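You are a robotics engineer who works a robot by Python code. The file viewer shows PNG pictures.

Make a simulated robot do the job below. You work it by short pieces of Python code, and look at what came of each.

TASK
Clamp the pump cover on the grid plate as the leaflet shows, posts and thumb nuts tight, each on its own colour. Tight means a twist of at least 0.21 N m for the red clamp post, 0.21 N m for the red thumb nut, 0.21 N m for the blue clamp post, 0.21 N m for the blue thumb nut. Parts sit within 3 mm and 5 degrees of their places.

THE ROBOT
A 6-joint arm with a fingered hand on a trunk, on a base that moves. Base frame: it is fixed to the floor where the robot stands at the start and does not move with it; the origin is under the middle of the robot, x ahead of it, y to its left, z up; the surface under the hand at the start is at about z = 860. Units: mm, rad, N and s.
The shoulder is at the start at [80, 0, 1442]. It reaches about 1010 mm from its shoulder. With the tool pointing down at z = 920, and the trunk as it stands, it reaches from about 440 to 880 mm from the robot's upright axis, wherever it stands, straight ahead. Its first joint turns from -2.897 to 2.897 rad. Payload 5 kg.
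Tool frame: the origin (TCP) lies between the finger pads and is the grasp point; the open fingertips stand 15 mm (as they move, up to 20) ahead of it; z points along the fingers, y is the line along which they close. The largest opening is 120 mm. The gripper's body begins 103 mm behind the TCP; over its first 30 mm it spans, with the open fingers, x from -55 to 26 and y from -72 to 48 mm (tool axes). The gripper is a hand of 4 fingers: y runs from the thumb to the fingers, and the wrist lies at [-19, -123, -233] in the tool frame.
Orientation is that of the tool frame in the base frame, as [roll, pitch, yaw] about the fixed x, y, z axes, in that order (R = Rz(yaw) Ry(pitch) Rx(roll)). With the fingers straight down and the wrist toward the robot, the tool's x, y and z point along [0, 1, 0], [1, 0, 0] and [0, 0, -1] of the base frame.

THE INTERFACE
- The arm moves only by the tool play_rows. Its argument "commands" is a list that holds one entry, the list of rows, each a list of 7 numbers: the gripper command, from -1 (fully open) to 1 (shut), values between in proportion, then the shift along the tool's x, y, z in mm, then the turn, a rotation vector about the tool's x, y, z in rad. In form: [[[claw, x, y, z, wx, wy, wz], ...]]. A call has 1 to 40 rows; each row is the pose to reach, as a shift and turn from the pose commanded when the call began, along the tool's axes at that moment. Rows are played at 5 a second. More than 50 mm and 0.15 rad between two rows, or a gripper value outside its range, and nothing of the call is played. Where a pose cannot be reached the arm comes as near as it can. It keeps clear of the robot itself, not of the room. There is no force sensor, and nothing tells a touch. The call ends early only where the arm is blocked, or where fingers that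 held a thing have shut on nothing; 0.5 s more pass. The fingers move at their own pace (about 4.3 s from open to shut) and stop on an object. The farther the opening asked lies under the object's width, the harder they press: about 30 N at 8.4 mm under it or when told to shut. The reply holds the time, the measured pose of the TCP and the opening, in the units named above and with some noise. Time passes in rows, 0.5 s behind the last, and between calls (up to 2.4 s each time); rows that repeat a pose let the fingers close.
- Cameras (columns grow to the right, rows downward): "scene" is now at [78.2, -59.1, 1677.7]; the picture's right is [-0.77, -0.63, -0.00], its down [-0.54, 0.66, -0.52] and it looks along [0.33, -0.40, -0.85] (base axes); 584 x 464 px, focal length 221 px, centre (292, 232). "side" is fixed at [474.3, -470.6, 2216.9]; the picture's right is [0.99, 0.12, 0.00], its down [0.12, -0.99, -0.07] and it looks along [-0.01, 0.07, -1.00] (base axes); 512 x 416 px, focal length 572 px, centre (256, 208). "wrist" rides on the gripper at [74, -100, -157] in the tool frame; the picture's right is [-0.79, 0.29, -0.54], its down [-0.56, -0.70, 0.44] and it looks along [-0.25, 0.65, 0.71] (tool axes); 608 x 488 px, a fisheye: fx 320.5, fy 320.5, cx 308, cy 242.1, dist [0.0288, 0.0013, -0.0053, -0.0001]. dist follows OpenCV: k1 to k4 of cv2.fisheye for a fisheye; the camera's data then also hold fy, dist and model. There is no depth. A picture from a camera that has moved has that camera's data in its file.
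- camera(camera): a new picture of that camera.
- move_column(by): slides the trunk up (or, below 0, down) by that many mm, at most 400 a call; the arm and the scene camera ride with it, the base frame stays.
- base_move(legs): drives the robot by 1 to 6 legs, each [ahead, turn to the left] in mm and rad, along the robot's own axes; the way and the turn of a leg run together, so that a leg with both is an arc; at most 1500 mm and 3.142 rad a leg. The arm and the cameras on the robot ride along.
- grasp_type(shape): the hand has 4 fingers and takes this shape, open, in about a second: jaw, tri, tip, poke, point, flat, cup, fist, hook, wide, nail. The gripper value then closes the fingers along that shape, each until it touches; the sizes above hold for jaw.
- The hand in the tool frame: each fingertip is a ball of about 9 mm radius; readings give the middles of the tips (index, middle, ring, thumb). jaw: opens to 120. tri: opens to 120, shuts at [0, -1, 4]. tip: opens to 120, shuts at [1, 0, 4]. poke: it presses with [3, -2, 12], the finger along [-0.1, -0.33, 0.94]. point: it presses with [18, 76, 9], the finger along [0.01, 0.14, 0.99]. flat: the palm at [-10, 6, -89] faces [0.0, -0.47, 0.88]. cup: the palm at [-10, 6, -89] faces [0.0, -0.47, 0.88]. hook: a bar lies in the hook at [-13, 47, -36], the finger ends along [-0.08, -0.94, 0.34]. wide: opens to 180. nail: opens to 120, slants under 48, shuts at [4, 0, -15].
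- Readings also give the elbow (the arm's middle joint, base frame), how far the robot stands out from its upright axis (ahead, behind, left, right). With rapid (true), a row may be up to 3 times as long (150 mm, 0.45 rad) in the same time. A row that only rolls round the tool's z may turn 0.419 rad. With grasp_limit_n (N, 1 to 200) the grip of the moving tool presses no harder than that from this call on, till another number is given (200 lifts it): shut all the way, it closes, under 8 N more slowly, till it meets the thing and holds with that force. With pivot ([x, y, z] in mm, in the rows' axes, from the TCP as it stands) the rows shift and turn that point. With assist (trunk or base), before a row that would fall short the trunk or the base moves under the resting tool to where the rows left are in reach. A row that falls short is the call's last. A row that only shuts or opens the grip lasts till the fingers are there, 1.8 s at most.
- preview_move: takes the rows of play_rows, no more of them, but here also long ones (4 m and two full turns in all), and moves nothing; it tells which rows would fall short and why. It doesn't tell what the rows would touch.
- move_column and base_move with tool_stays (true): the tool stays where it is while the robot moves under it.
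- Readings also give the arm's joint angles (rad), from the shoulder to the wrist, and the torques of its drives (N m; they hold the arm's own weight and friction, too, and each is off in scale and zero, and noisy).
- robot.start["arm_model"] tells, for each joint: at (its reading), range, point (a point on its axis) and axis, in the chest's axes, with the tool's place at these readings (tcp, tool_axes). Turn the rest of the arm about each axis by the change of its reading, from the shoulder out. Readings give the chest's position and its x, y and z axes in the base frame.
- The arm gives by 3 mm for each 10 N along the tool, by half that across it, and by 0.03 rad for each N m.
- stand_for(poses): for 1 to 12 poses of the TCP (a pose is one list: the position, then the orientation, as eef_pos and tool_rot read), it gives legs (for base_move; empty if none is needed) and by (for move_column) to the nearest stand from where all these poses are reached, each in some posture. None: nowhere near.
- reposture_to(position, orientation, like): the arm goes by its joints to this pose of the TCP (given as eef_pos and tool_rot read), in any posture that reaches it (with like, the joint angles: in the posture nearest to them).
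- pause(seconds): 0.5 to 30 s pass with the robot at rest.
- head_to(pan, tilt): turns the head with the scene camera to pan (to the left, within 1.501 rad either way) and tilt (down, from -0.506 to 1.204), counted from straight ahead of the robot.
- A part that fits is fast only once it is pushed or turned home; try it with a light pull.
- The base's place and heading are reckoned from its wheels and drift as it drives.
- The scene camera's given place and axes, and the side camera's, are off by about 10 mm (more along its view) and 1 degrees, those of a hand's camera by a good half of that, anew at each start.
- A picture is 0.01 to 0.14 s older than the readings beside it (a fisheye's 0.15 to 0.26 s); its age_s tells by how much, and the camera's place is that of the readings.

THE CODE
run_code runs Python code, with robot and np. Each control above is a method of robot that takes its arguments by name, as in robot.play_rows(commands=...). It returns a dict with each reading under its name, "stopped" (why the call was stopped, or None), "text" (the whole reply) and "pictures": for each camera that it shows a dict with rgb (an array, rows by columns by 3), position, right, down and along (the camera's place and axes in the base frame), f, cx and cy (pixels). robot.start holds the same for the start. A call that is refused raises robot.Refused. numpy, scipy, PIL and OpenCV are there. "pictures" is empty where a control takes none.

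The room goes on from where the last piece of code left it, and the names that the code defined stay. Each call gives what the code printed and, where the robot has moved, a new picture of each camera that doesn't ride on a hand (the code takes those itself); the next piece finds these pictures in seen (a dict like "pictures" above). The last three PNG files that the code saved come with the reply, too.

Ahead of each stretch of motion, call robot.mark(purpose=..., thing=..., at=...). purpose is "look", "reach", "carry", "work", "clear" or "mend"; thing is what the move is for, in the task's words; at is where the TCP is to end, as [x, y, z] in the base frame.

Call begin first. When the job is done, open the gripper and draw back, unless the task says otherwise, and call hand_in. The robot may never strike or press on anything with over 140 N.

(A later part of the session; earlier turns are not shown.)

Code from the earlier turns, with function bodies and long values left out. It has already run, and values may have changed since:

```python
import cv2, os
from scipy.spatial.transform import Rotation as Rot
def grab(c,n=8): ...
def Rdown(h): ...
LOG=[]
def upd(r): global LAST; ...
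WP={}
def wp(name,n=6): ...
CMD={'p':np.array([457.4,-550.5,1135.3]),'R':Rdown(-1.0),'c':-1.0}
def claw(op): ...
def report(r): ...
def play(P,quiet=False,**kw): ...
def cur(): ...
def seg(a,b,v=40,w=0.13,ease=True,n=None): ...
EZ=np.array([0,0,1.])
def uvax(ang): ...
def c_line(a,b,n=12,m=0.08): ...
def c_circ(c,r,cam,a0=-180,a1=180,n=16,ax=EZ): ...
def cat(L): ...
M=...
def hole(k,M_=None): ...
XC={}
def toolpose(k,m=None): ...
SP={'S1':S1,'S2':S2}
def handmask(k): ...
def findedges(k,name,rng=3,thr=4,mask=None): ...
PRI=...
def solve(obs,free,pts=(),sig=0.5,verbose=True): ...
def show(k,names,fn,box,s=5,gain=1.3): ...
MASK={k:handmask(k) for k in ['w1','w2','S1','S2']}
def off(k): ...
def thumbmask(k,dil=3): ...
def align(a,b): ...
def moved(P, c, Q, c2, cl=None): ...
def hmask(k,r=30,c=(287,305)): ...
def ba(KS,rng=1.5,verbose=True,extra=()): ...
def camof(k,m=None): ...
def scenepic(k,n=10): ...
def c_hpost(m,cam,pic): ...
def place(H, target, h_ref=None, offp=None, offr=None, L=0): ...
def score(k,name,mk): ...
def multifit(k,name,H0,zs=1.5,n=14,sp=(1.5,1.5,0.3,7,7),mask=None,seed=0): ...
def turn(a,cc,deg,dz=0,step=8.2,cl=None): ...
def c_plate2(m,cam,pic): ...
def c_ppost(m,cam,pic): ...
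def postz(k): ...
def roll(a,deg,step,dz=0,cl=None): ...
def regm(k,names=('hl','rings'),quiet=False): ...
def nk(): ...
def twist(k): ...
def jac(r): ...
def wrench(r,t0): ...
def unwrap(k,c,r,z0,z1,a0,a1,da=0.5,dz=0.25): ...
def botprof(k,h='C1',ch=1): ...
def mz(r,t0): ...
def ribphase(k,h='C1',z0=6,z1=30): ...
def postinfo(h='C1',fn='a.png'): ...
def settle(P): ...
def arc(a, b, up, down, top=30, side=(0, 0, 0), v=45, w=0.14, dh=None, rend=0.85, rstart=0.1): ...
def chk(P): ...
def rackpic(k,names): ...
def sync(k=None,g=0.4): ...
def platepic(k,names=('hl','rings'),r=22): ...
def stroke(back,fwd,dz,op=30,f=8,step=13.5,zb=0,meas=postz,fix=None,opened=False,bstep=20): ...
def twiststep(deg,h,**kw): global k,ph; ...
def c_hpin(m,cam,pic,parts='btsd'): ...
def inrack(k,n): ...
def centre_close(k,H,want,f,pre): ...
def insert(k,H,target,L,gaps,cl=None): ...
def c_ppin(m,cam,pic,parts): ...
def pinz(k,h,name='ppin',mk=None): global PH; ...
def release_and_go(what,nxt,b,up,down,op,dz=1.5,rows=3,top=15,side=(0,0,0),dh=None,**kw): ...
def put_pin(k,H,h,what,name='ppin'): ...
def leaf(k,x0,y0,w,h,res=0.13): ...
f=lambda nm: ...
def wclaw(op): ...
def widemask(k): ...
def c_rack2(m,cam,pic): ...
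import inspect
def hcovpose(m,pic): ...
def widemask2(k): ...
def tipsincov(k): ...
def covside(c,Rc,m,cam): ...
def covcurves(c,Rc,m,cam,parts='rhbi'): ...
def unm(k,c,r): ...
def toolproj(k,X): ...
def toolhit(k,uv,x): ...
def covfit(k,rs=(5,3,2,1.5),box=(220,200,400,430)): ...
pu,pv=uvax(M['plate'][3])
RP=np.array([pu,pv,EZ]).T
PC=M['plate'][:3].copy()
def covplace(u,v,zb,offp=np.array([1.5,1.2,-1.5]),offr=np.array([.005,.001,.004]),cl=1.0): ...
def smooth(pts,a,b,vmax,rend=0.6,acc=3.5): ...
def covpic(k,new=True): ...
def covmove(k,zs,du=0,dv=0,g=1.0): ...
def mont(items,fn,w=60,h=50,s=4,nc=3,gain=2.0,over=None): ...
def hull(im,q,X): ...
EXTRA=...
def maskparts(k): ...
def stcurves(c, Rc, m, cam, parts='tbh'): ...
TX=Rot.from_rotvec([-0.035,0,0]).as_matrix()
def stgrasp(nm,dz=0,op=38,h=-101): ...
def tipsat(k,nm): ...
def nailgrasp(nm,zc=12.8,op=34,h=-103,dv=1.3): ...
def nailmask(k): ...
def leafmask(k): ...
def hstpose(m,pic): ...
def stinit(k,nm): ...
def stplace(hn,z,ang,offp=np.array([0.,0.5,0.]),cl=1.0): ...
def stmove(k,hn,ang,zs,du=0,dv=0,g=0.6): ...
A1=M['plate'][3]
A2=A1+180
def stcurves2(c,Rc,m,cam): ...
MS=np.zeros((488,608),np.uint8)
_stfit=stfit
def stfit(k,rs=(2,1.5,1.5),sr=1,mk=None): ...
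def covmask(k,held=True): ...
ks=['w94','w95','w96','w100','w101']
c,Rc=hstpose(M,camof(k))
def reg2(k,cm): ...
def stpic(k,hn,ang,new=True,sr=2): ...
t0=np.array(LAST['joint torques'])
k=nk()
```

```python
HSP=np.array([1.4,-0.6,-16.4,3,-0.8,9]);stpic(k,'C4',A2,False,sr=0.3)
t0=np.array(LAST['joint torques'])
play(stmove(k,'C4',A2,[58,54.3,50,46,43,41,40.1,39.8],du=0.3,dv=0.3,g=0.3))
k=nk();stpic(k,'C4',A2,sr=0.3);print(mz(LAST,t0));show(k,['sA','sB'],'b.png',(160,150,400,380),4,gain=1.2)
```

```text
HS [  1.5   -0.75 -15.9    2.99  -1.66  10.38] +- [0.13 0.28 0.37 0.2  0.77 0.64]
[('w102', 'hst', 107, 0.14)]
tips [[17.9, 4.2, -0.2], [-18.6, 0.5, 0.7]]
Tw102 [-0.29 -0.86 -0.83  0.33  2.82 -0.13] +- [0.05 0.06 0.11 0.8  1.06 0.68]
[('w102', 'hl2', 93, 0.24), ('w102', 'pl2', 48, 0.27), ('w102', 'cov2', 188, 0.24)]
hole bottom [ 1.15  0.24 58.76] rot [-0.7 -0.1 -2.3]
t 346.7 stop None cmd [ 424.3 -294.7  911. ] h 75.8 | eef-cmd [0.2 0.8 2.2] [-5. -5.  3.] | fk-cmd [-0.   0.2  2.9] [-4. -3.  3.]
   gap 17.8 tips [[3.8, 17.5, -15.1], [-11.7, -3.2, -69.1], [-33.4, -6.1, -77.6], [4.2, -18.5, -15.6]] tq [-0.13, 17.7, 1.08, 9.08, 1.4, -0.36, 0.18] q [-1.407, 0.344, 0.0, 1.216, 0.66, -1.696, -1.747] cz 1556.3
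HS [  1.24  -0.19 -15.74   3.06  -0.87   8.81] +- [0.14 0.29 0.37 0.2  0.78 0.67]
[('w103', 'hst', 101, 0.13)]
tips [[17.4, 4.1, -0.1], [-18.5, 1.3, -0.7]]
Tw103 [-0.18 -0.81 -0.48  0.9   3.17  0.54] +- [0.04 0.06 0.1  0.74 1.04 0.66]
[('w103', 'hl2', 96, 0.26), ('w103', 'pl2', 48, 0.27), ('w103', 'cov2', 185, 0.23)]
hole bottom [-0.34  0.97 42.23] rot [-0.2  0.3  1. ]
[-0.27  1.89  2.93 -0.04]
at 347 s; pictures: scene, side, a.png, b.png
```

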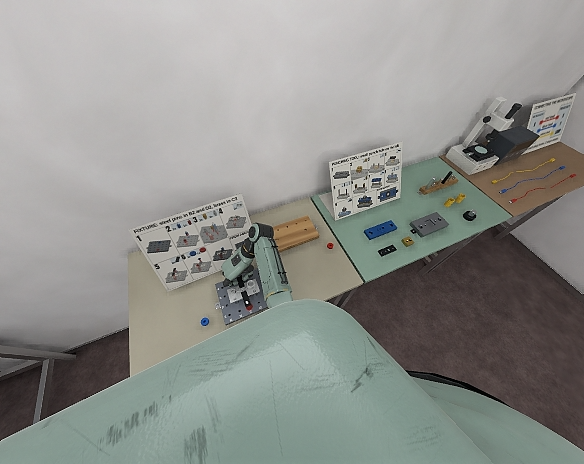

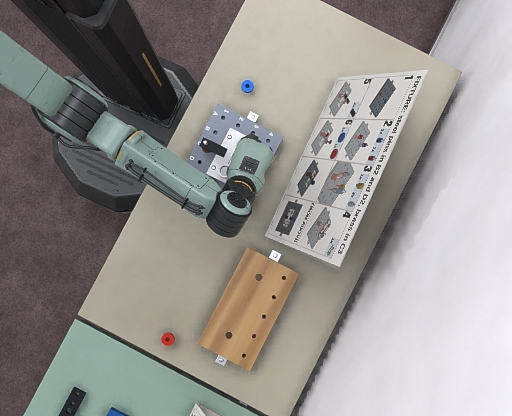

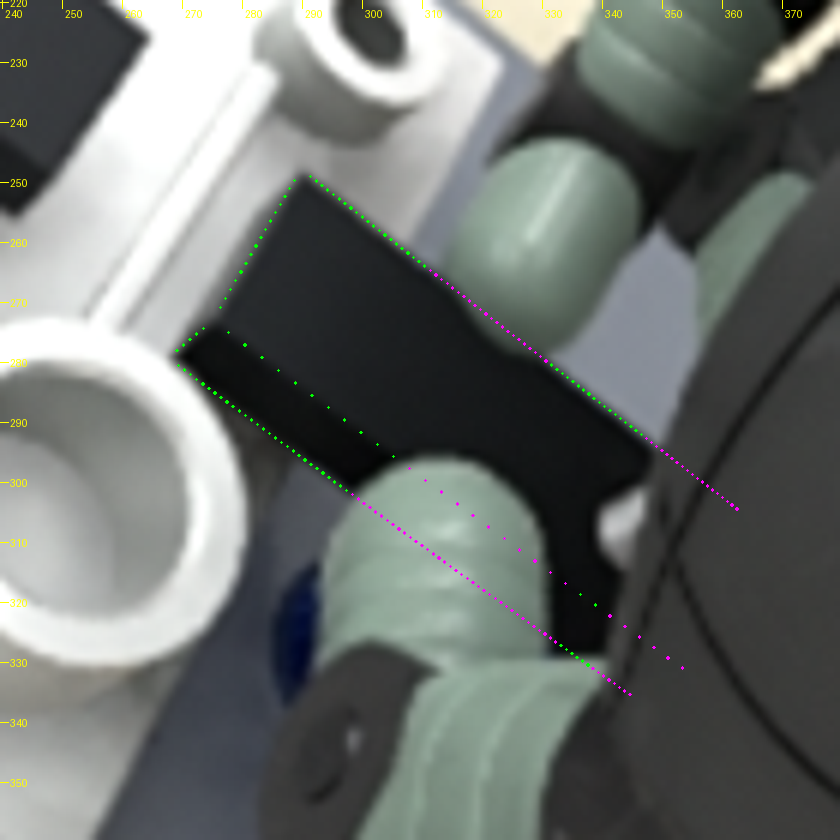

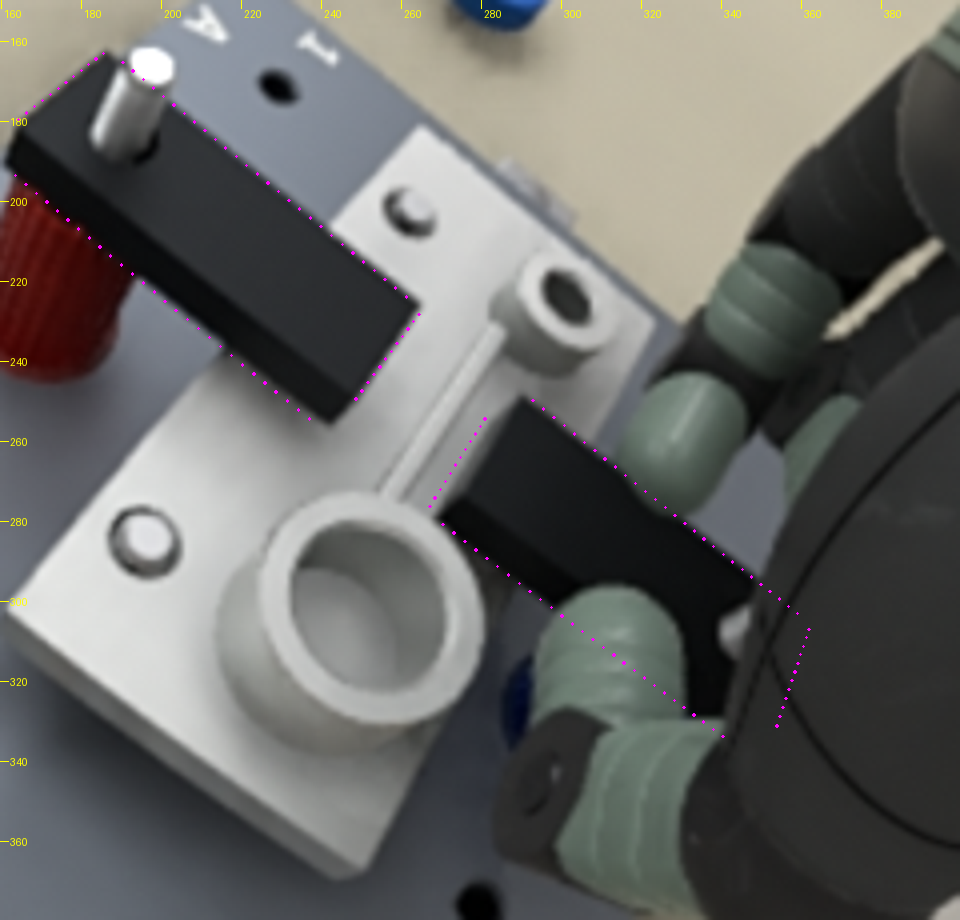

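```python
p,R,c=cur();a=(p+[0,0,1.5],R,claw(34));e=(np.r_[(p-45*pu-4*pv)[:2],968.],Rdown(82),claw(34))
robot.mark(purpose='clear',thing='clamp strap',at=e[0].round(1).tolist())
P=[(p+[0,0,0.6],R,claw(34)),(p+[0,0,1.1],R,claw(34)),a]+smooth([a[0]+[0,0,16],a[0]+[0,0,34]-6*pu],a,e,20,rend=1.0,acc=2.5);chk(P)
play(P)
r=upd(robot.grasp_type(shape='tri'));CMD['c']=-1;LOG[-1]['cmd']=dict(CMD);report(r)
EXTRA.append([hole('C4')+RP@[i*13,-j,z] for i in(-1,1) for j in(-13,53) for z in(40,52)])
def studmask(im,q,hns=('C1','C4'),r=5):
    for hn in hns: hull(im,q,[hole(hn)+[r*np.cos(t),r*np.sin(t),z] for t in np.arange(0,6.28,.4) for z in(51,67)])
def fixpic(k,new=True,extra=None,nuts=()):
    if new: wp(k)
    M.setdefault('T'+k,np.zeros(6));q=camof(k);hm=handmask(k)
    if extra is not None: extra(hm,q)
    studmask(hm,q);studmask(hm,q,nuts,16)
    MASK[k]=hm.copy();maskparts(k);cm=hm.copy()
    for X in EXTRA[2:]: hull(cm,q,X)
    reg2(k,cm);return hm
def strapang(k,hm):
    for nm in('sA','sB'):
        for rng in (3,1.5): o=findedges(k,nm,rng,mask=hm,thr=3);solve([o],[nm],verbose=False)
        print(nm,len(o['idx']),((M[nm][:3]-hole('C1' if nm=='sA' else 'C4'))@RP).round(1),'angle',round(M[nm][3]-(A1 if nm=='sA' else A2),1))
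k=nk();hm=fixpic(k);strapang(k,hm);MASK[k]=hm;show(k,['sA','sB','bn'],'a.png',(60,150,400,488),s=3)
SP['S6']=grab('side',6);MASK['S6']=handmask('S6');show('S6',['bn','rn'],'b.png',(140,60,300,360),s=3,gain=1.0)
```

```text
11 rows; leaflet 105.7 ik 0.18
[[424, -295, 912, 76], [424, -295, 912, 76], [424, -295, 913, 76], [424, -295, 917, 76], [424, -295, 928, 77], [426, -290, 944, 78], [429, -281, 956, 79], [432, -266, 964, 80], [435, -255, 967, 81], [436, -252, 968, 82], [436, -251, 968, 82]]
t 350.1 stop None cmd [ 436.  -251.1  968. ] h 82.0 | eef-cmd [ 0.2  0.8 -1.4] [-4. -3.  5.] | fk-cmd [ 0.8  0.3 -0.7] [-5. -5.  6.]
   gap 34.5 tips [[2.6, 26.8, -15.2], [-10.7, -4.0, -55.3], [-33.7, -7.4, -66.0], [2.4, -27.3, -17.0]] tq [1.41, 20.42, 0.47, 9.52, 1.3, -0.31, 0.27] q [-1.517, 0.349, 0.0, 1.377, 0.649, -1.82, -1.655] cz 1556.2
t 351.0 stop None cmd [ 436.  -251.1  968. ] h 82.0 | eef-cmd [-0.   0.6 -1.4] [-3. -4.  5.] | fk-cmd [ 0.8 -0.  -0.4] [-3. -6.  4.]
   gap 109.5 tips [[10.9, 65.1, 5.3], [-11.9, 61.4, 4.1], [-33.7, -7.4, -66.0], [1.2, -68.0, 3.1]] tq [1.12, 19.96, 0.96, 9.71, 1.34, -0.48, 0.18] q [-1.515, 0.349, 0.0, 1.377, 0.651, -1.82, -1.655] cz 1556.2
Tw104 [ 0.04 -0.1  -0.28 -1.15  2.6  -0.25] +- [0.08 0.08 0.11 0.88 1.   0.58]
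[('w104', 'hl2', 141, 0.21), ('w104', 'pl2', 57, 0.23), ('w104', 'cov2', 202, 0.18)]
sA 77 [-0.2 -0.2 50.3] angle 1.5
sB 51 [-0.5  1.4 51.2] angle 0.5
at 351 s; pictures: scene, side, a.png, b.png
```

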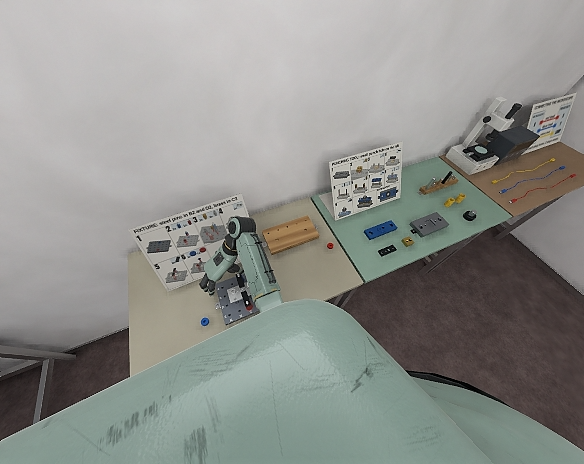

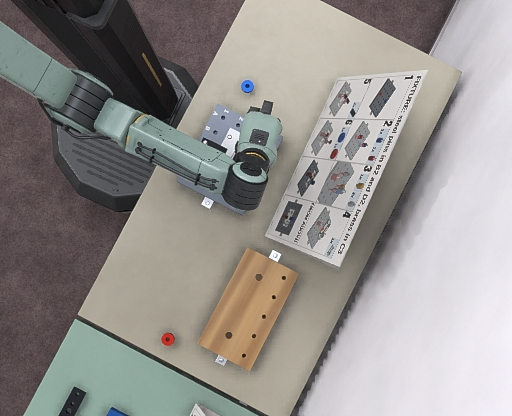

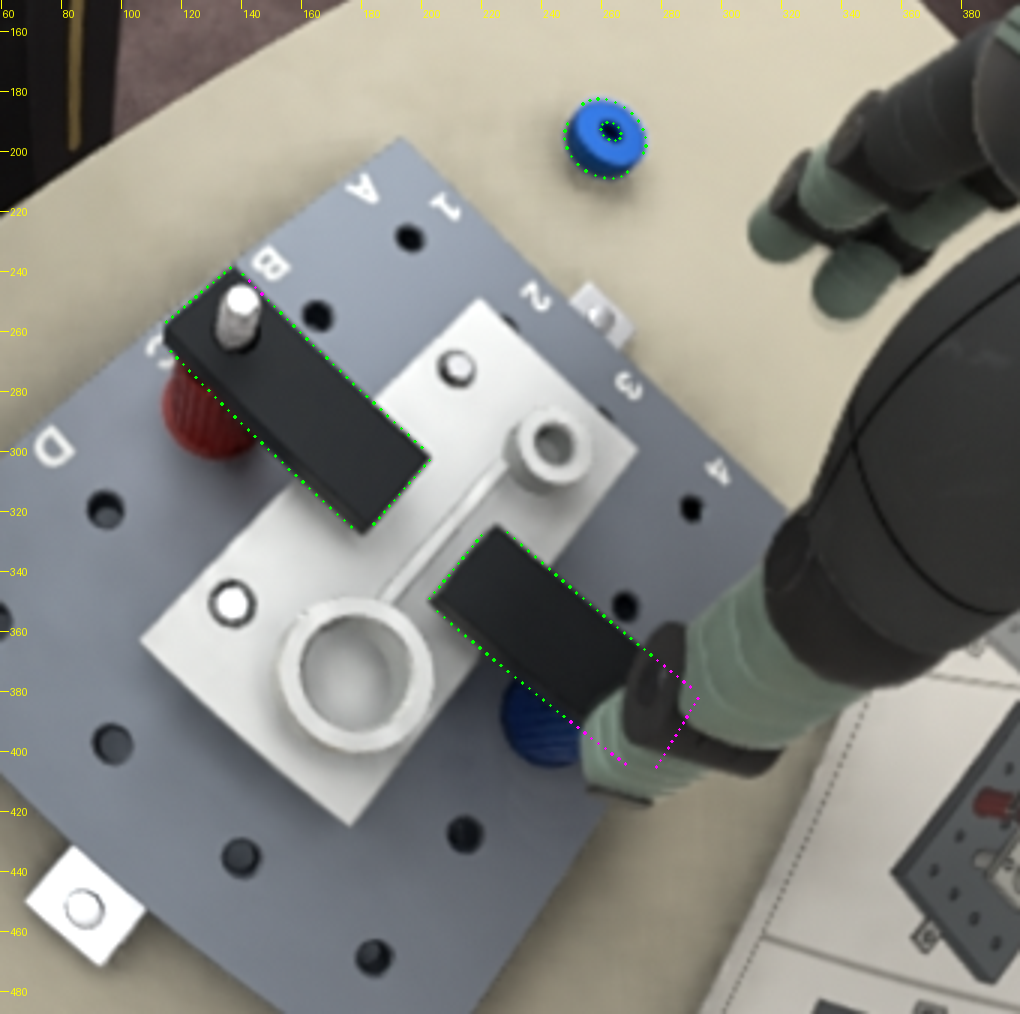

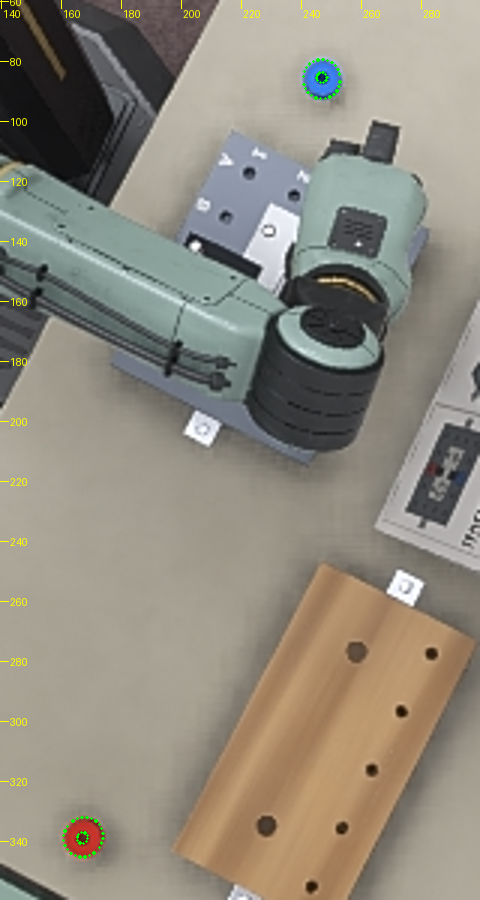

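```python
def nutgrasp(nm,h,zc=12.0,op=42):
    R=Rdown(h)@TX;return (np.r_[M[nm][:2],860.1+zc]-R@np.array([0,0.3,4.2]),R,claw(op))
b=nutgrasp('bn',95,32);a=cur()
P=smooth([a[0]+[-12,60,-1],b[0]+[7,-32,42]],a,b,19,rend=0.8);chk(P)
robot.mark(purpose='reach',thing='blue thumb nut',at=nutgrasp('bn',95)[0].round(1).tolist())
play(P)
k=nk();hm=fixpic(k)
PRI['bn']=(M['bn'].copy(),np.array([5,5,.5]))
for rng in (3,1.5): solve([findedges(k,'bn',rng,mask=thumbmask(k))],['bn'],verbose=rng==1.5)
show(k,['bn'],'a.png',(220,240,380,380),s=6);print(off(k))
```

```text
14 rows; leaflet 135.4 ik 0.17
[[435, -248, 968, 83], [434, -239, 968, 84], [431, -225, 968, 85], [427, -207, 967, 87], [424, -190, 967, 88], [420, -172, 963, 90], [415, -155, 954, 91], [411, -140, 943, 92], [408, -127, 932, 94], [406, -115, 918, 95], [404, -107, 906, 95], [403, -103, 899, 95], [403, -102, 897, 95], [403, -102, 896, 95]]
t 354.2 stop None cmd [ 403.  -101.9  896.3] h 95.0 | eef-cmd [0.5 1.7 0.1] [-7. -5.  3.] | fk-cmd [0.3 1.  0.7] [-6. -2.  3.]
   gap 42.0 tips [[10.9, 29.3, 4.4], [-12.2, 30.9, 4.7], [-33.7, -7.4, -66.0], [0.4, -32.1, 3.8]] tq [1.43, 18.48, 0.95, 9.51, 1.36, -0.35, 0.18] q [-1.801, 0.264, 0.0, 1.283, 0.668, -1.649, -1.71] cz 1556.2
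Tw105 [-0.37 -0.55  1.33 -1.07  3.73 -0.55] +- [0.15 0.06 0.25 1.8  1.61 1.2 ]
[('w105', 'hl2', 54, 0.23), ('w105', 'pl2', 27, 0.29), ('w105', 'cov2', 14, 0.05)]
bn [ 402.98 -101.91  874.53] +- [0.18 0.32 0.46]
[('w105', 'bn', 29, 0.21)]
(array([0.143, 0.385, 1.771]), array([-0.008,  0.001,  0.003]))
at 354 s; pictures: scene, side, a.png
```

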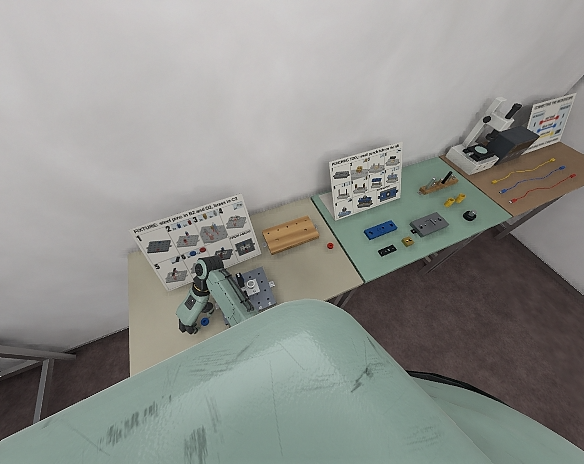

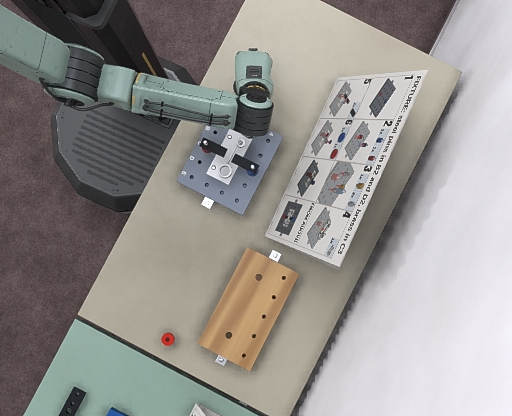

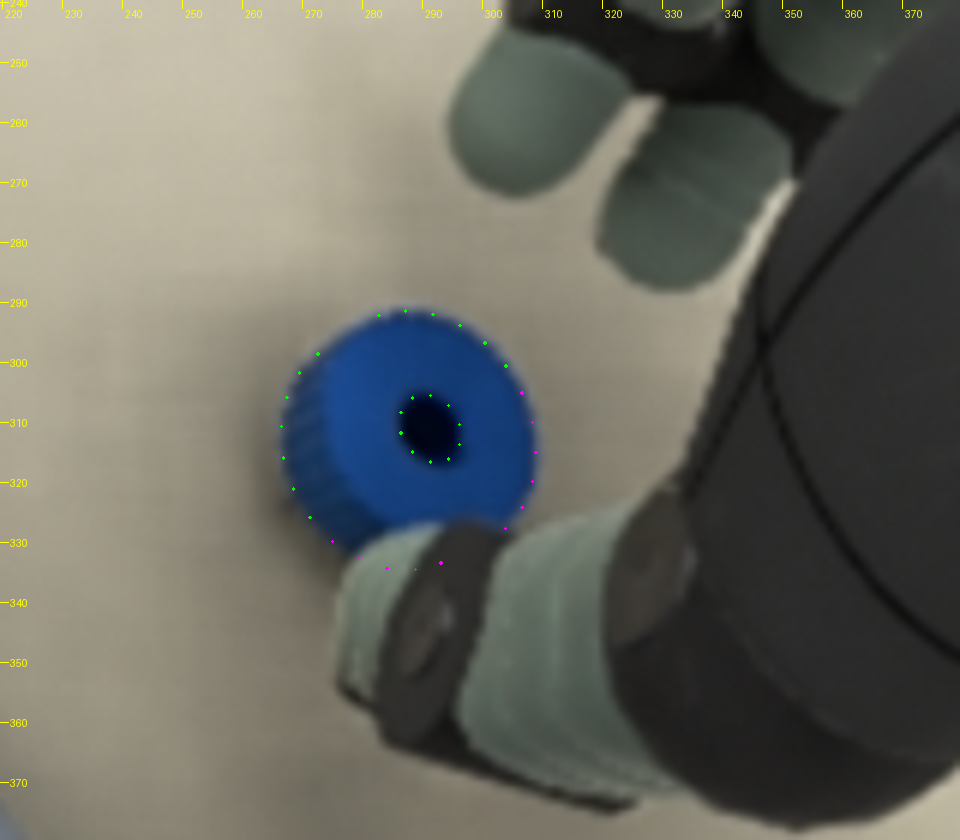

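```python
t0=np.array(LAST['joint torques']);sync(k);g=nutgrasp('bn',95,11.3,op=38)
play(seg(cur(),g,n=5)+[(g[0],g[1],claw(33)),(g[0],g[1],1.0)],grasp_limit_n=5)
def hnutpose(m,pic):
    t,R=pic['T'];h=m['HN'];a=np.array([h[3]/100,h[4]/100,-1]);return t+R@h[:3],R@a/np.linalg.norm(a)
def nutcurves(c,ax,m,cam):
    r,rh,h=m['nutd'];return cat([c_circ(c,r,cam,n=48,ax=ax),c_circ(c-h*ax,r,cam,-88,88,24,ax=ax),c_circ(c,rh,cam,n=16,ax=ax)])
XC['hnut']=lambda m,cam,pic:nutcurves(*hnutpose(m,pic),m,cam)
def nutfit(k,rs=(3,2,1.5),sz=1.0,st=4,fn='a.png'):
    PRI['HN']=(HNP.copy(),np.array([3,3,sz,st,st]));mk=thumbmask(k)
    for rng in rs: solve([findedges(k,'hnut',rng,mask=mk,thr=2.5)],['HN'],verbose=rng==1.5)
    h=M['HN'];a=np.array([h[3]/100,h[4]/100,-1]);d=WP[k]['tips'][[0,1,3]]-h[:3];z=d@a;print('tips r,z',np.c_[np.sqrt((d*d).sum(1)-z*z),z].round(1).tolist())
    m0=MASK[k];MASK[k]=mk;show(k,['hnut'],fn,(250,240,370,350),s=7,gain=1.6);MASK[k]=m0
k=nk();hm=fixpic(k);t,Ra=toolpose(k);HNP=np.r_[Ra.T@(M['bn']-t),(Ra.T@EZ)[:2]*100];print(HNP,mz(LAST,t0));M['HN']=HNP.copy();nutfit(k);print(hnutpose(M,camof(k)))
```

```text
t 357.2 stop None cmd [ 403.  -102.4  875.6] h 95.0 | eef-cmd [ 0.6 -1.4  0.7] [-9. -2.  2.] | fk-cmd [ 0.9 -1.2  0.7] [-10.  -3.   4.]
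   gap 26.9 tips [[11.5, 21.7, 4.2], [-12.1, 21.6, 3.9], [-33.4, -5.8, -76.5], [1.3, -21.0, 3.8]] tq [0.53, 16.38, 0.57, 8.09, 1.24, -0.33, 0.13] q [-1.798, 0.276, 0.0, 1.206, 0.661, -1.599, -1.754] cz 1556.2
Tw106 [-0.65 -0.05 -0.12  0.19  3.05 -2.21] +- [0.15 0.07 0.21 1.7  1.53 1.16]
[('w106', 'hl2', 54, 0.3), ('w106', 'pl2', 26, 0.25), ('w106', 'cov2', 13, 0.11)]
[0.236 2.21  1.459 0.142 2.522] [ 0.21  1.7   4.23 -0.05]
HN [0.27 2.08 1.41 2.85 1.91] +- [0.29 0.5  0.73 1.36 1.63]
[('w106', 'hnut', 58, 0.18)]
tips r,z [[22.7, -2.1], [23.1, -2.5], [23.1, -2.8]]
(array([ 402.963, -102.044,  874.575]), array([-0.026, -0.008,  1.   ]))
at 357 s; pictures: scene, side, a.png
```

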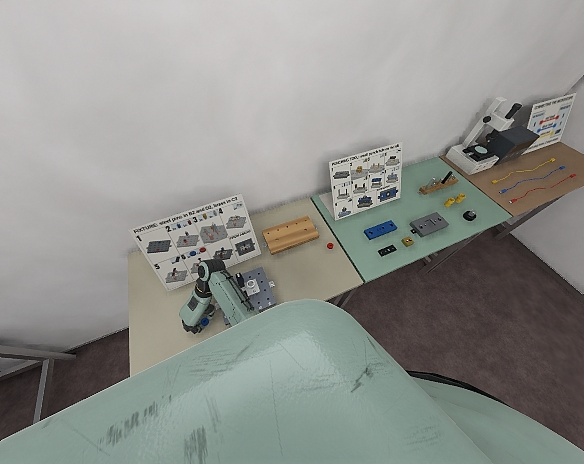

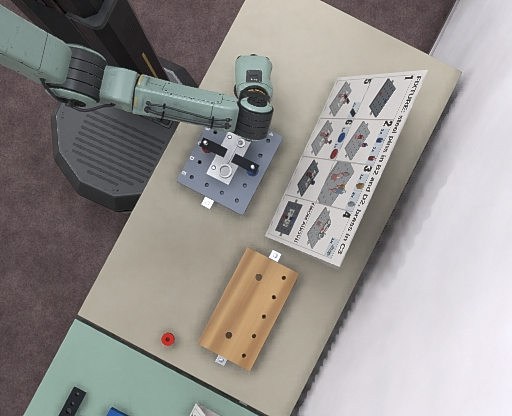

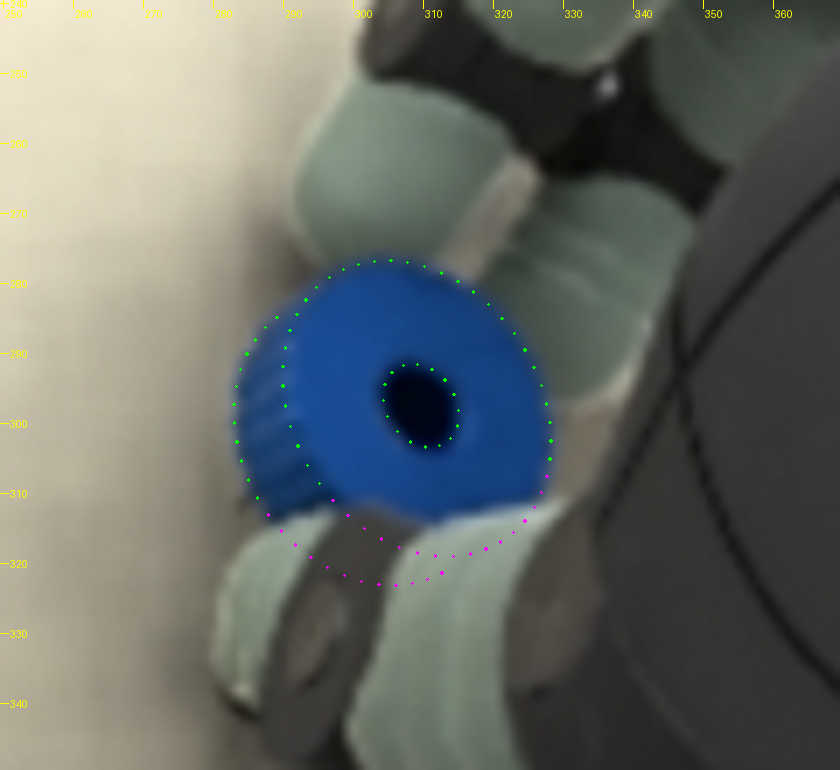

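```python
M['HN']=HNP.copy();PRI['HN']=(HNP.copy(),np.array([1,1,.3,.2,.2]));PRI['nutd']=(M['nutd'].copy(),np.array([.5,.5,1]))
for rng in (1.5,1.2): solve([findedges(k,'hnut',rng,mask=thumbmask(k),thr=2.5)],['HN','nutd'],verbose=rng==1.2)
HNP=M['HN'].copy();NH=14.2
def nutplace(hn,zb,h,offp=np.zeros(3)):
    H=M['HN'];Ra=Rdown(h);a=np.array([H[3]/100,H[4]/100,-1]);a/=np.linalg.norm(a);Ra=align(Ra@a,EZ)@Ra
    return (hole(hn)+[0,0,zb+NH]-Ra@H[:3]-offp,Ra,1.0)
b=nutplace('C4',71.5,97);a=cur()
P=smooth([a[0]+[0,-2,22],a[0]+[8,-45,75],b[0]+[-9,60,8]],a,b,26,rend=0.8);chk(P)
robot.mark(purpose='carry',thing='blue thumb nut',at=nutplace('C4',58,97)[0].round(1).tolist())
play(P)
def nutpic(k,hn,new=True,sz=0.7,st=3,nuts=()):
    if new: wp(k)
    M.setdefault('T'+k,np.zeros(6));MASK[k]=handmask(k);nutfit(k,sz=sz,st=st)
    def ex(hm,q): c,ax=hnutpose(M,q);hull(hm,q,np.vstack([c_circ(c-z*ax,16.5,q['position'],ax=ax)[0] for z in(0,12)]))
    hm=fixpic(k,False,ex,nuts);c,ax=hnutpose(M,camof(k))
    print('nut bottom',((c-NH*ax-hole(hn))@RP).round(2),'top',((c-hole(hn))@RP).round(2),'tilt',np.degrees(ax@RP)[:2].round(1));return hm
k=nk();hm=nutpic(k,'C4');strapang(k,hm);MASK[k]=hm;show(k,['studs','sB'],'b.png',(200,220,380,380),s=5)
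```

```text
HN [0.13 1.98 1.46 0.18 2.51] +- [0.16 0.22 0.29 0.2  0.2 ]
nutd [14.81  4.06  9.09] +- [0.1  0.1  0.32]
[('w106', 'hnut', 58, 0.16)]
15 rows; leaflet 107.2 ik 0.06
[[403, -102, 880, 95], [403, -103, 891, 95], [403, -107, 907, 95], [406, -121, 929, 96], [409, -139, 946, 96], [413, -158, 955, 96], [418, -179, 963, 96], [424, -203, 969, 96], [429, -227, 972, 97], [434, -251, 973, 97], [437, -274, 971, 97], [440, -291, 968, 97], [441, -301, 966, 97], [441, -304, 965, 97], [441, -304, 965, 97]]
t 360.4 stop None cmd [ 441.5 -304.1  965.2] h 97.0 | eef-cmd [ 0.2 -0.6 -1.5] [-2. -7.  1.] | fk-cmd [-0.3  0.  -0.8] [-2. -5.  2.]
   gap 26.5 tips [[10.9, 20.9, 3.6], [-11.2, 21.1, 4.6], [-33.4, -5.8, -76.5], [1.3, -21.0, 3.8]] tq [1.08, 22.45, 0.79, 9.32, 1.03, -0.8, 0.26] q [-1.449, 0.506, 0.0, 1.108, 0.604, -1.93, -1.99] cz 1556.2
HN [ 0.09  1.89  1.43 -0.77  3.15] +- [0.24 0.41 0.59 1.19 1.45]
[('w107', 'hnut', 59, 0.18)]
tips r,z [[21.9, -1.7], [22.4, -2.5], [22.8, -3.1]]
Tw107 [-0.71  0.93 -0.08  0.29  1.62 -0.79] +- [0.09 0.1  0.15 0.93 1.2  0.76]
[('w107', 'hl2', 105, 0.23), ('w107', 'pl2', 52, 0.24), ('w107', 'cov2', 186, 0.23)]
nut bottom [-0.05 -0.56 70.29] top [-0.21 -0.54 84.49] tilt [-0.6  0.1]
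sA 73 [-0.5 -0.3 50.3] angle 1.2
sB 49 [-1.2  1.1 50.3] angle 0.8
at 360 s; pictures: scene, side, a.png, b.png
```

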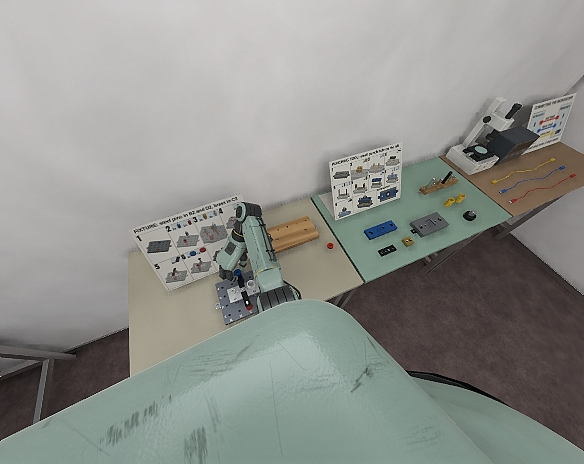

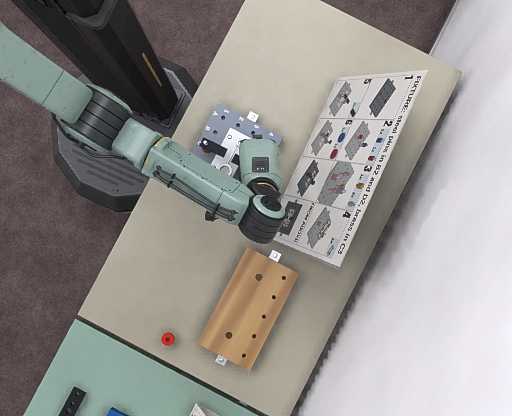

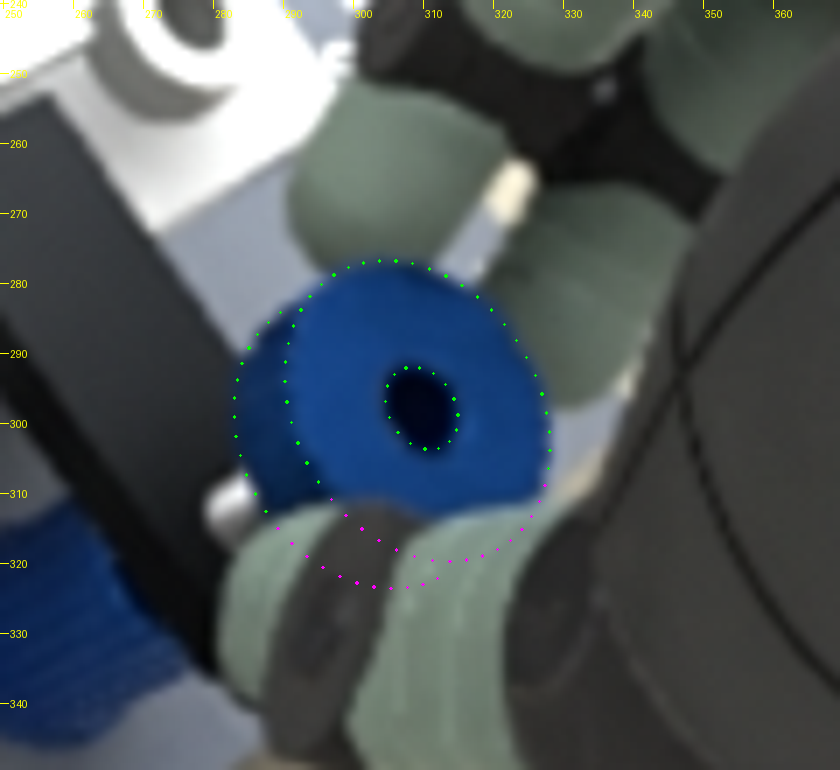

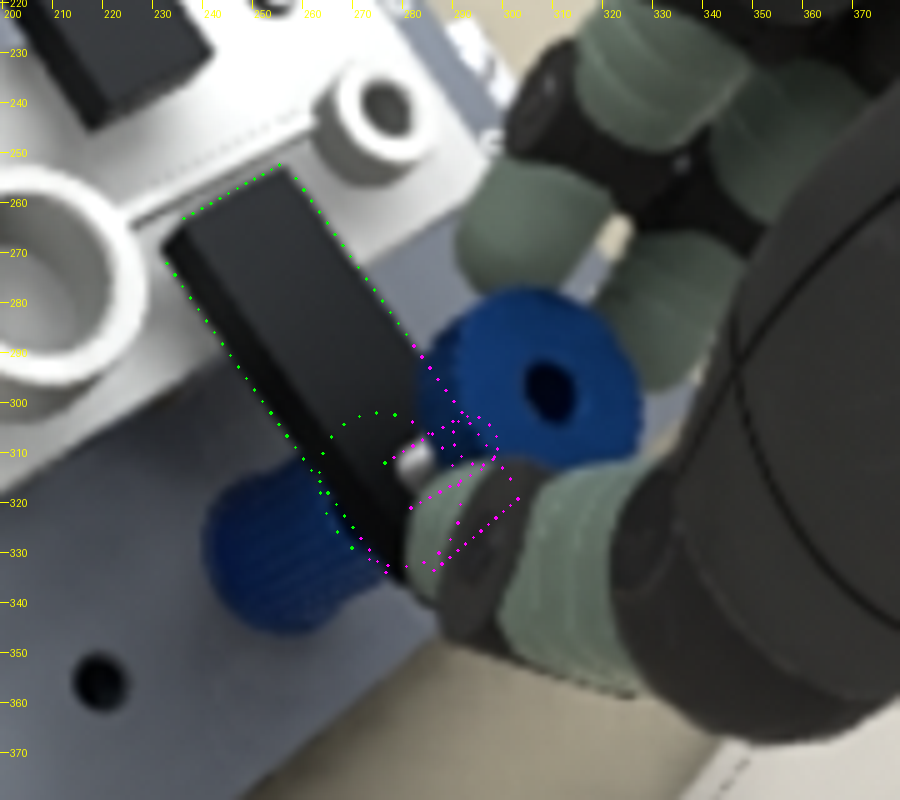

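```python
def nutmove(k,hn,zs,du=0,dv=0,g=0.5):
    c,ax=hnutpose(M,camof(k));pt=c-NH*ax;Q=Rot.from_rotvec(g*Rot.from_matrix(align(ax,EZ)).as_rotvec()).as_matrix();sync(k,0.4);a=cur()
    return [moved(a,pt,Q,hole(hn)+du*pu+dv*pv+[0,0,z]) for z in zs]
t0=np.array(LAST['joint torques'])
play(nutmove(k,'C4',[68.2,66,65.7],dv=-0.1))
k=nk();hm=nutpic(k,'C4');print(mz(LAST,t0))
```

```text
t 361.4 stop None cmd [ 441.3 -303.9  959.4] h 97.0 | eef-cmd [ 1.7 -0.7 -0.6] [-1. -6.  2.] | fk-cmd [ 0.7 -0.2 -0.5] [-1. -7.  2.]
   gap 26.5 tips [[10.9, 20.9, 3.6], [-11.2, 21.1, 4.6], [-33.4, -5.8, -76.5], [1.3, -21.0, 3.8]] tq [0.97, 23.48, 0.61, 9.03, 1.04, -0.8, 0.21] q [-1.447, 0.508, 0.0, 1.087, 0.606, -1.913, -2.005] cz 1556.2
HN [ 0.21  1.76  1.26 -0.95  3.1 ] +- [0.25 0.43 0.61 1.28 1.49]
[('w108', 'hnut', 59, 0.24)]
tips r,z [[22.0, -1.9], [22.6, -2.6], [22.7, -3.3]]
Tw108 [-1.19  0.14 -0.46  0.33  1.22 -0.19] +- [0.08 0.1  0.15 0.93 1.15 0.78]
[('w108', 'hl2', 105, 0.31), ('w108', 'pl2', 51, 0.19), ('w108', 'cov2', 188, 0.24)]
nut bottom [ 0.82  0.38 65.13] top [ 0.75  0.38 79.33] tilt [-0.3  0. ]
[-0.25 -0.1  -0.31 -0.05]
at 361 s; pictures: scene, side, a.png
```

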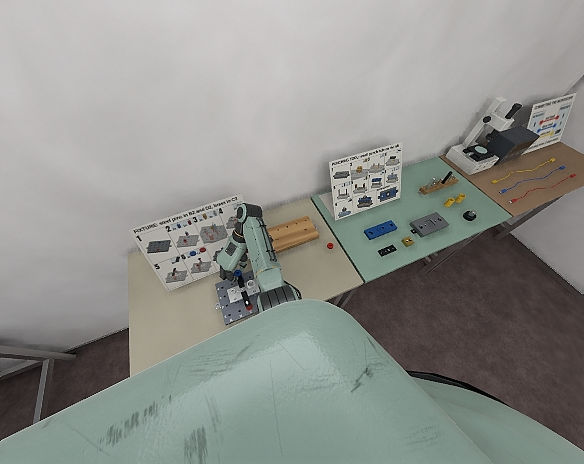

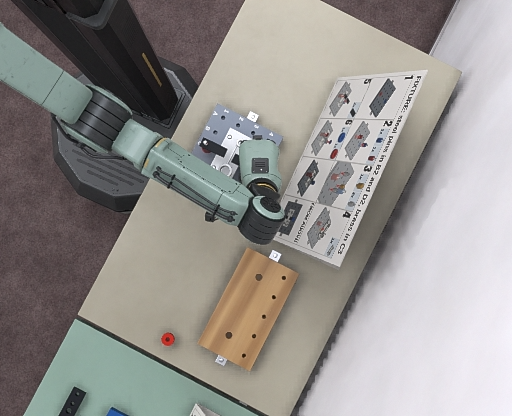

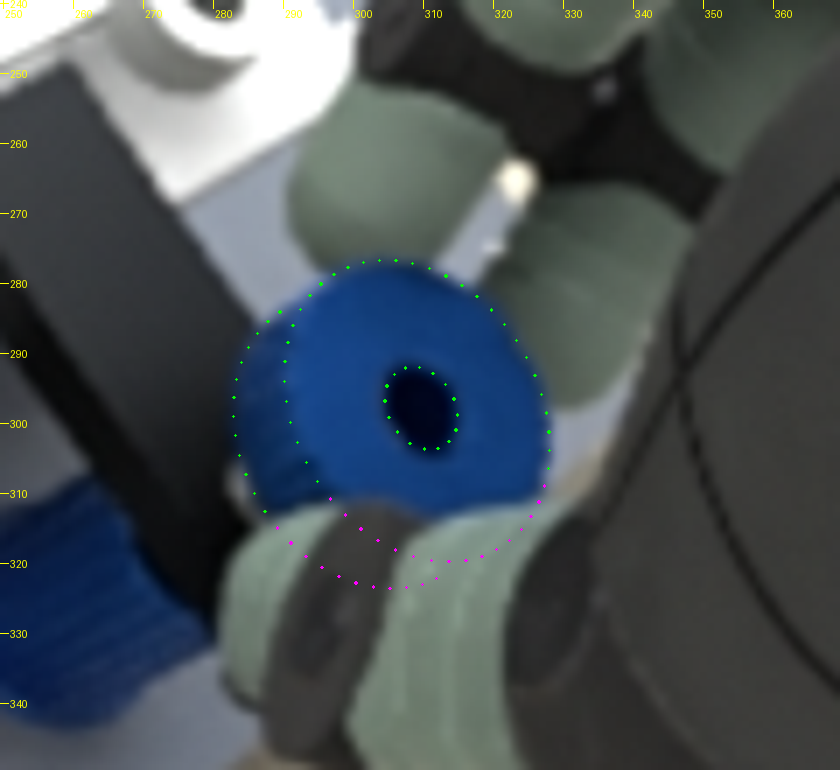

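```python
t0=np.array(LAST['joint torques'])
play(nutmove(k,'C4',[64.9,63.6,62,61.7],du=0.15,dv=0.1))
k=nk();hm=nutpic(k,'C4');print(mz(LAST,t0))
```

```text
t 362.5 stop None cmd [ 441.6 -304.   955.2] h 97.1 | eef-cmd [-0.3  0.1  0.1] [3. 1. 1.] | fk-cmd [-1.5  0.4 -0.6] [5. 4. 1.]
   gap 26.5 tips [[10.9, 20.9, 3.6], [-11.1, 20.2, 3.7], [-33.4, -5.8, -76.5], [1.3, -21.0, 3.8]] tq [1.11, 23.79, 0.97, 9.09, 0.99, -0.84, 0.15] q [-1.445, 0.511, 0.0, 1.066, 0.607, -1.908, -2.011] cz 1556.2
HN [ 0.17  1.87  1.38 -0.7   3.08] +- [0.25 0.42 0.6  1.25 1.43]
[('w109', 'hnut', 59, 0.21)]
tips r,z [[21.9, -1.7], [21.6, -1.7], [22.8, -3.1]]
Tw109 [ 0.39  0.48  0.29 -0.44  1.04  0.24] +- [0.08 0.09 0.14 0.88 1.15 0.77]
[('w109', 'hl2', 109, 0.28), ('w109', 'pl2', 53, 0.18), ('w109', 'cov2', 184, 0.22)]
nut bottom [-0.47 -0.35 61.5 ] top [-0.47 -0.27 75.7 ] tilt [-0.   0.3]
[ 0.06 -0.4  -0.3  -0.07]
at 362 s; pictures: scene, side, a.png
```

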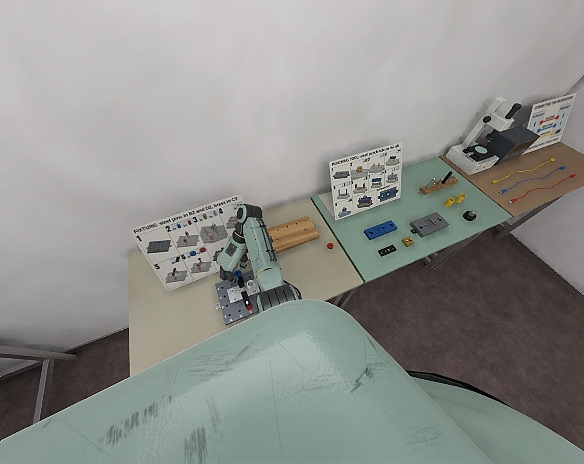

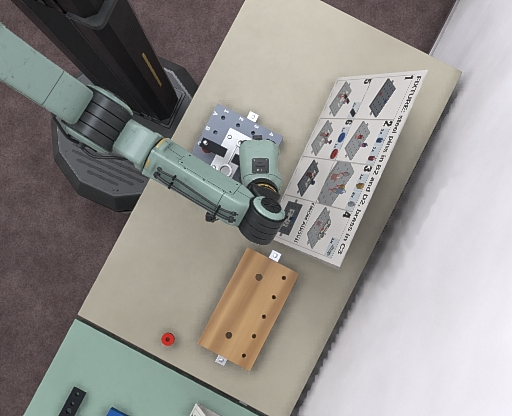

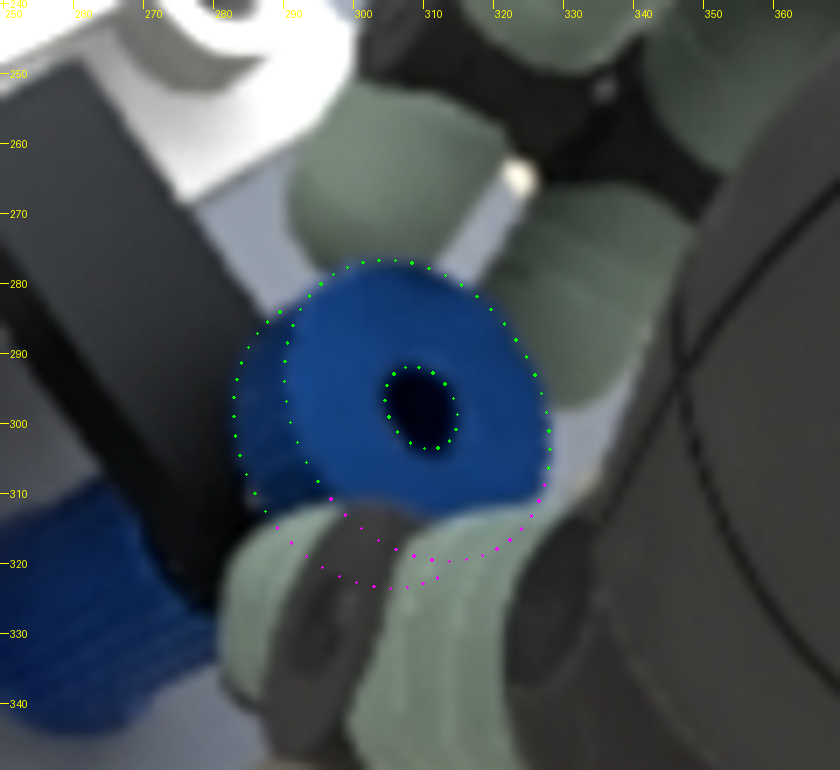

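```python
t0=np.array(LAST['joint torques'])
play(nutmove(k,'C4',[60.3,58.4,56.6,55.3,55.0],du=-0.15,dv=-0.1))
k=nk();hm=nutpic(k,'C4',sz=1.5);print(mz(LAST,t0))
```

```text
t 363.5 stop None cmd [ 441.5 -303.8  948.6] h 97.1 | eef-cmd [ 1.  -1.   1.1] [-2. -4.  1.] | fk-cmd [ 0.  -0.3  1.8] [-4. -1. -0.]
   gap 25.9 tips [[10.9, 20.9, 3.6], [-10.6, 21.2, 4.4], [-33.4, -5.8, -76.5], [1.3, -21.0, 3.8]] tq [1.77, 23.09, 0.7, 9.26, 1.05, -0.72, 0.19] q [-1.447, 0.51, 0.0, 1.059, 0.6, -1.892, -2.019] cz 1556.2
HN [ 0.46  1.49  1.16 -0.35  2.97] +- [0.37 0.66 0.95 1.41 1.51]
[('w110', 'hnut', 59, 0.27)]
tips r,z [[22.1, -1.9], [22.7, -2.6], [22.4, -3.3]]
Tw110 [-0.62  0.2   0.16 -0.83  1.3  -0.99] +- [0.07 0.09 0.14 0.89 1.13 0.78]
[('w110', 'hl2', 106, 0.29), ('w110', 'pl2', 52, 0.16), ('w110', 'cov2', 182, 0.23)]
nut bottom [ 0.66 -0.08 56.79] top [ 0.64 -0.15 70.99] tilt [-0.1 -0.3]
[ 0.02 -0.47  0.31  0.07]
at 364 s; pictures: scene, side, a.png
```

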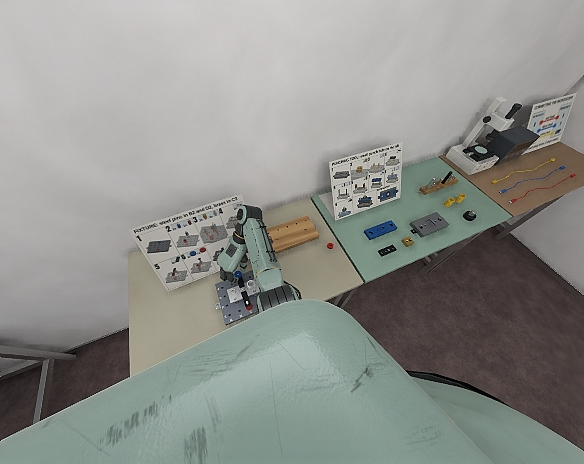

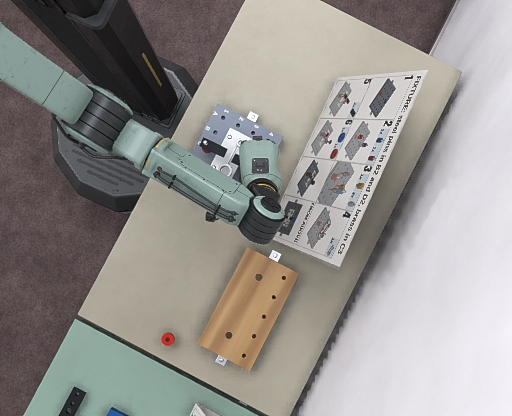

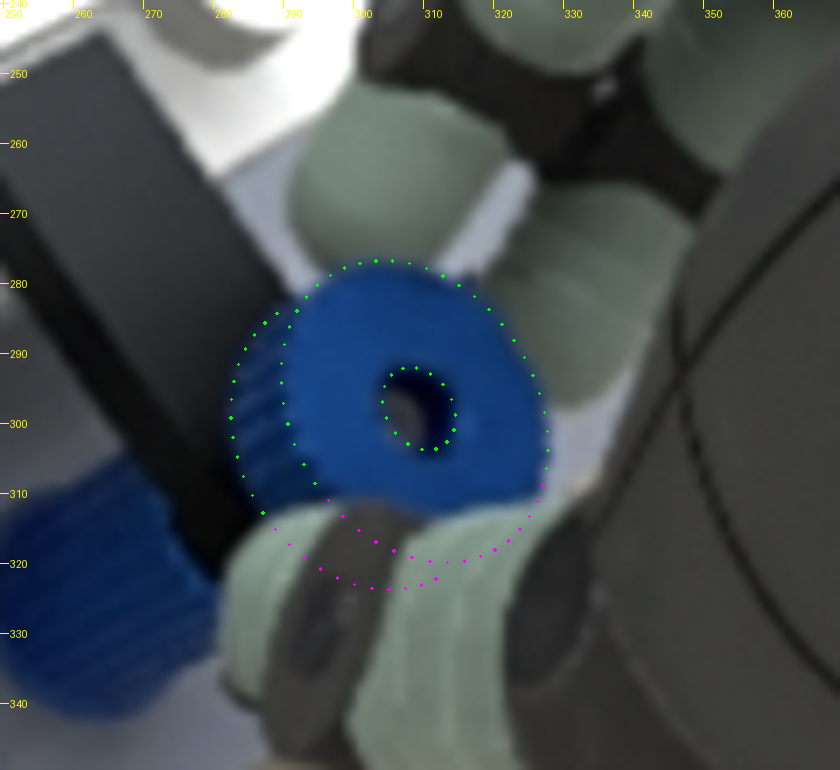

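```python
t0=np.array(LAST['joint torques'])
play(nutmove(k,'C4',[55.6,54.6,54.3],du=0.2,dv=0))
k=nk();hm=nutpic(k,'C4',sz=1.5);print(mz(LAST,t0))
```

```text
t 364.2 stop None cmd [ 441.6 -303.7  947.7] h 97.1 | eef-cmd [ 0.3 -0.1  1.4] [-3. -6.  2.] | fk-cmd [-0.5 -0.8  1.3] [-3. -5.  1.]
   gap 26.1 tips [[10.9, 20.9, 3.6], [-11.2, 20.1, 4.0], [-33.4, -5.8, -76.5], [1.3, -21.0, 3.8]] tq [2.02, 20.79, 0.62, 8.65, 0.55, -0.64, 0.17] q [-1.445, 0.51, 0.0, 1.054, 0.6, -1.888, -2.025] cz 1556.3
HN [ 0.32  1.87  0.23 -1.42  1.67] +- [0.35 0.62 0.89 1.28 1.54]
[('w111', 'hnut', 59, 0.2)]
tips r,z [[21.8, -3.2], [21.6, -3.3], [22.8, -4.0]]
Tw111 [-0.73 -0.11 -0.16 -0.99  0.96  0.12] +- [0.07 0.09 0.14 0.9  1.15 0.78]
[('w111', 'hl2', 103, 0.32), ('w111', 'pl2', 50, 0.19), ('w111', 'cov2', 180, 0.22)]
nut bottom [ 0.41 -0.38 56.56] top [ 0.49 -0.25 70.76] tilt [0.3 0.5]
[ 0.76 -0.44  3.18 -0.01]
at 364 s; pictures: scene, side, a.png
```

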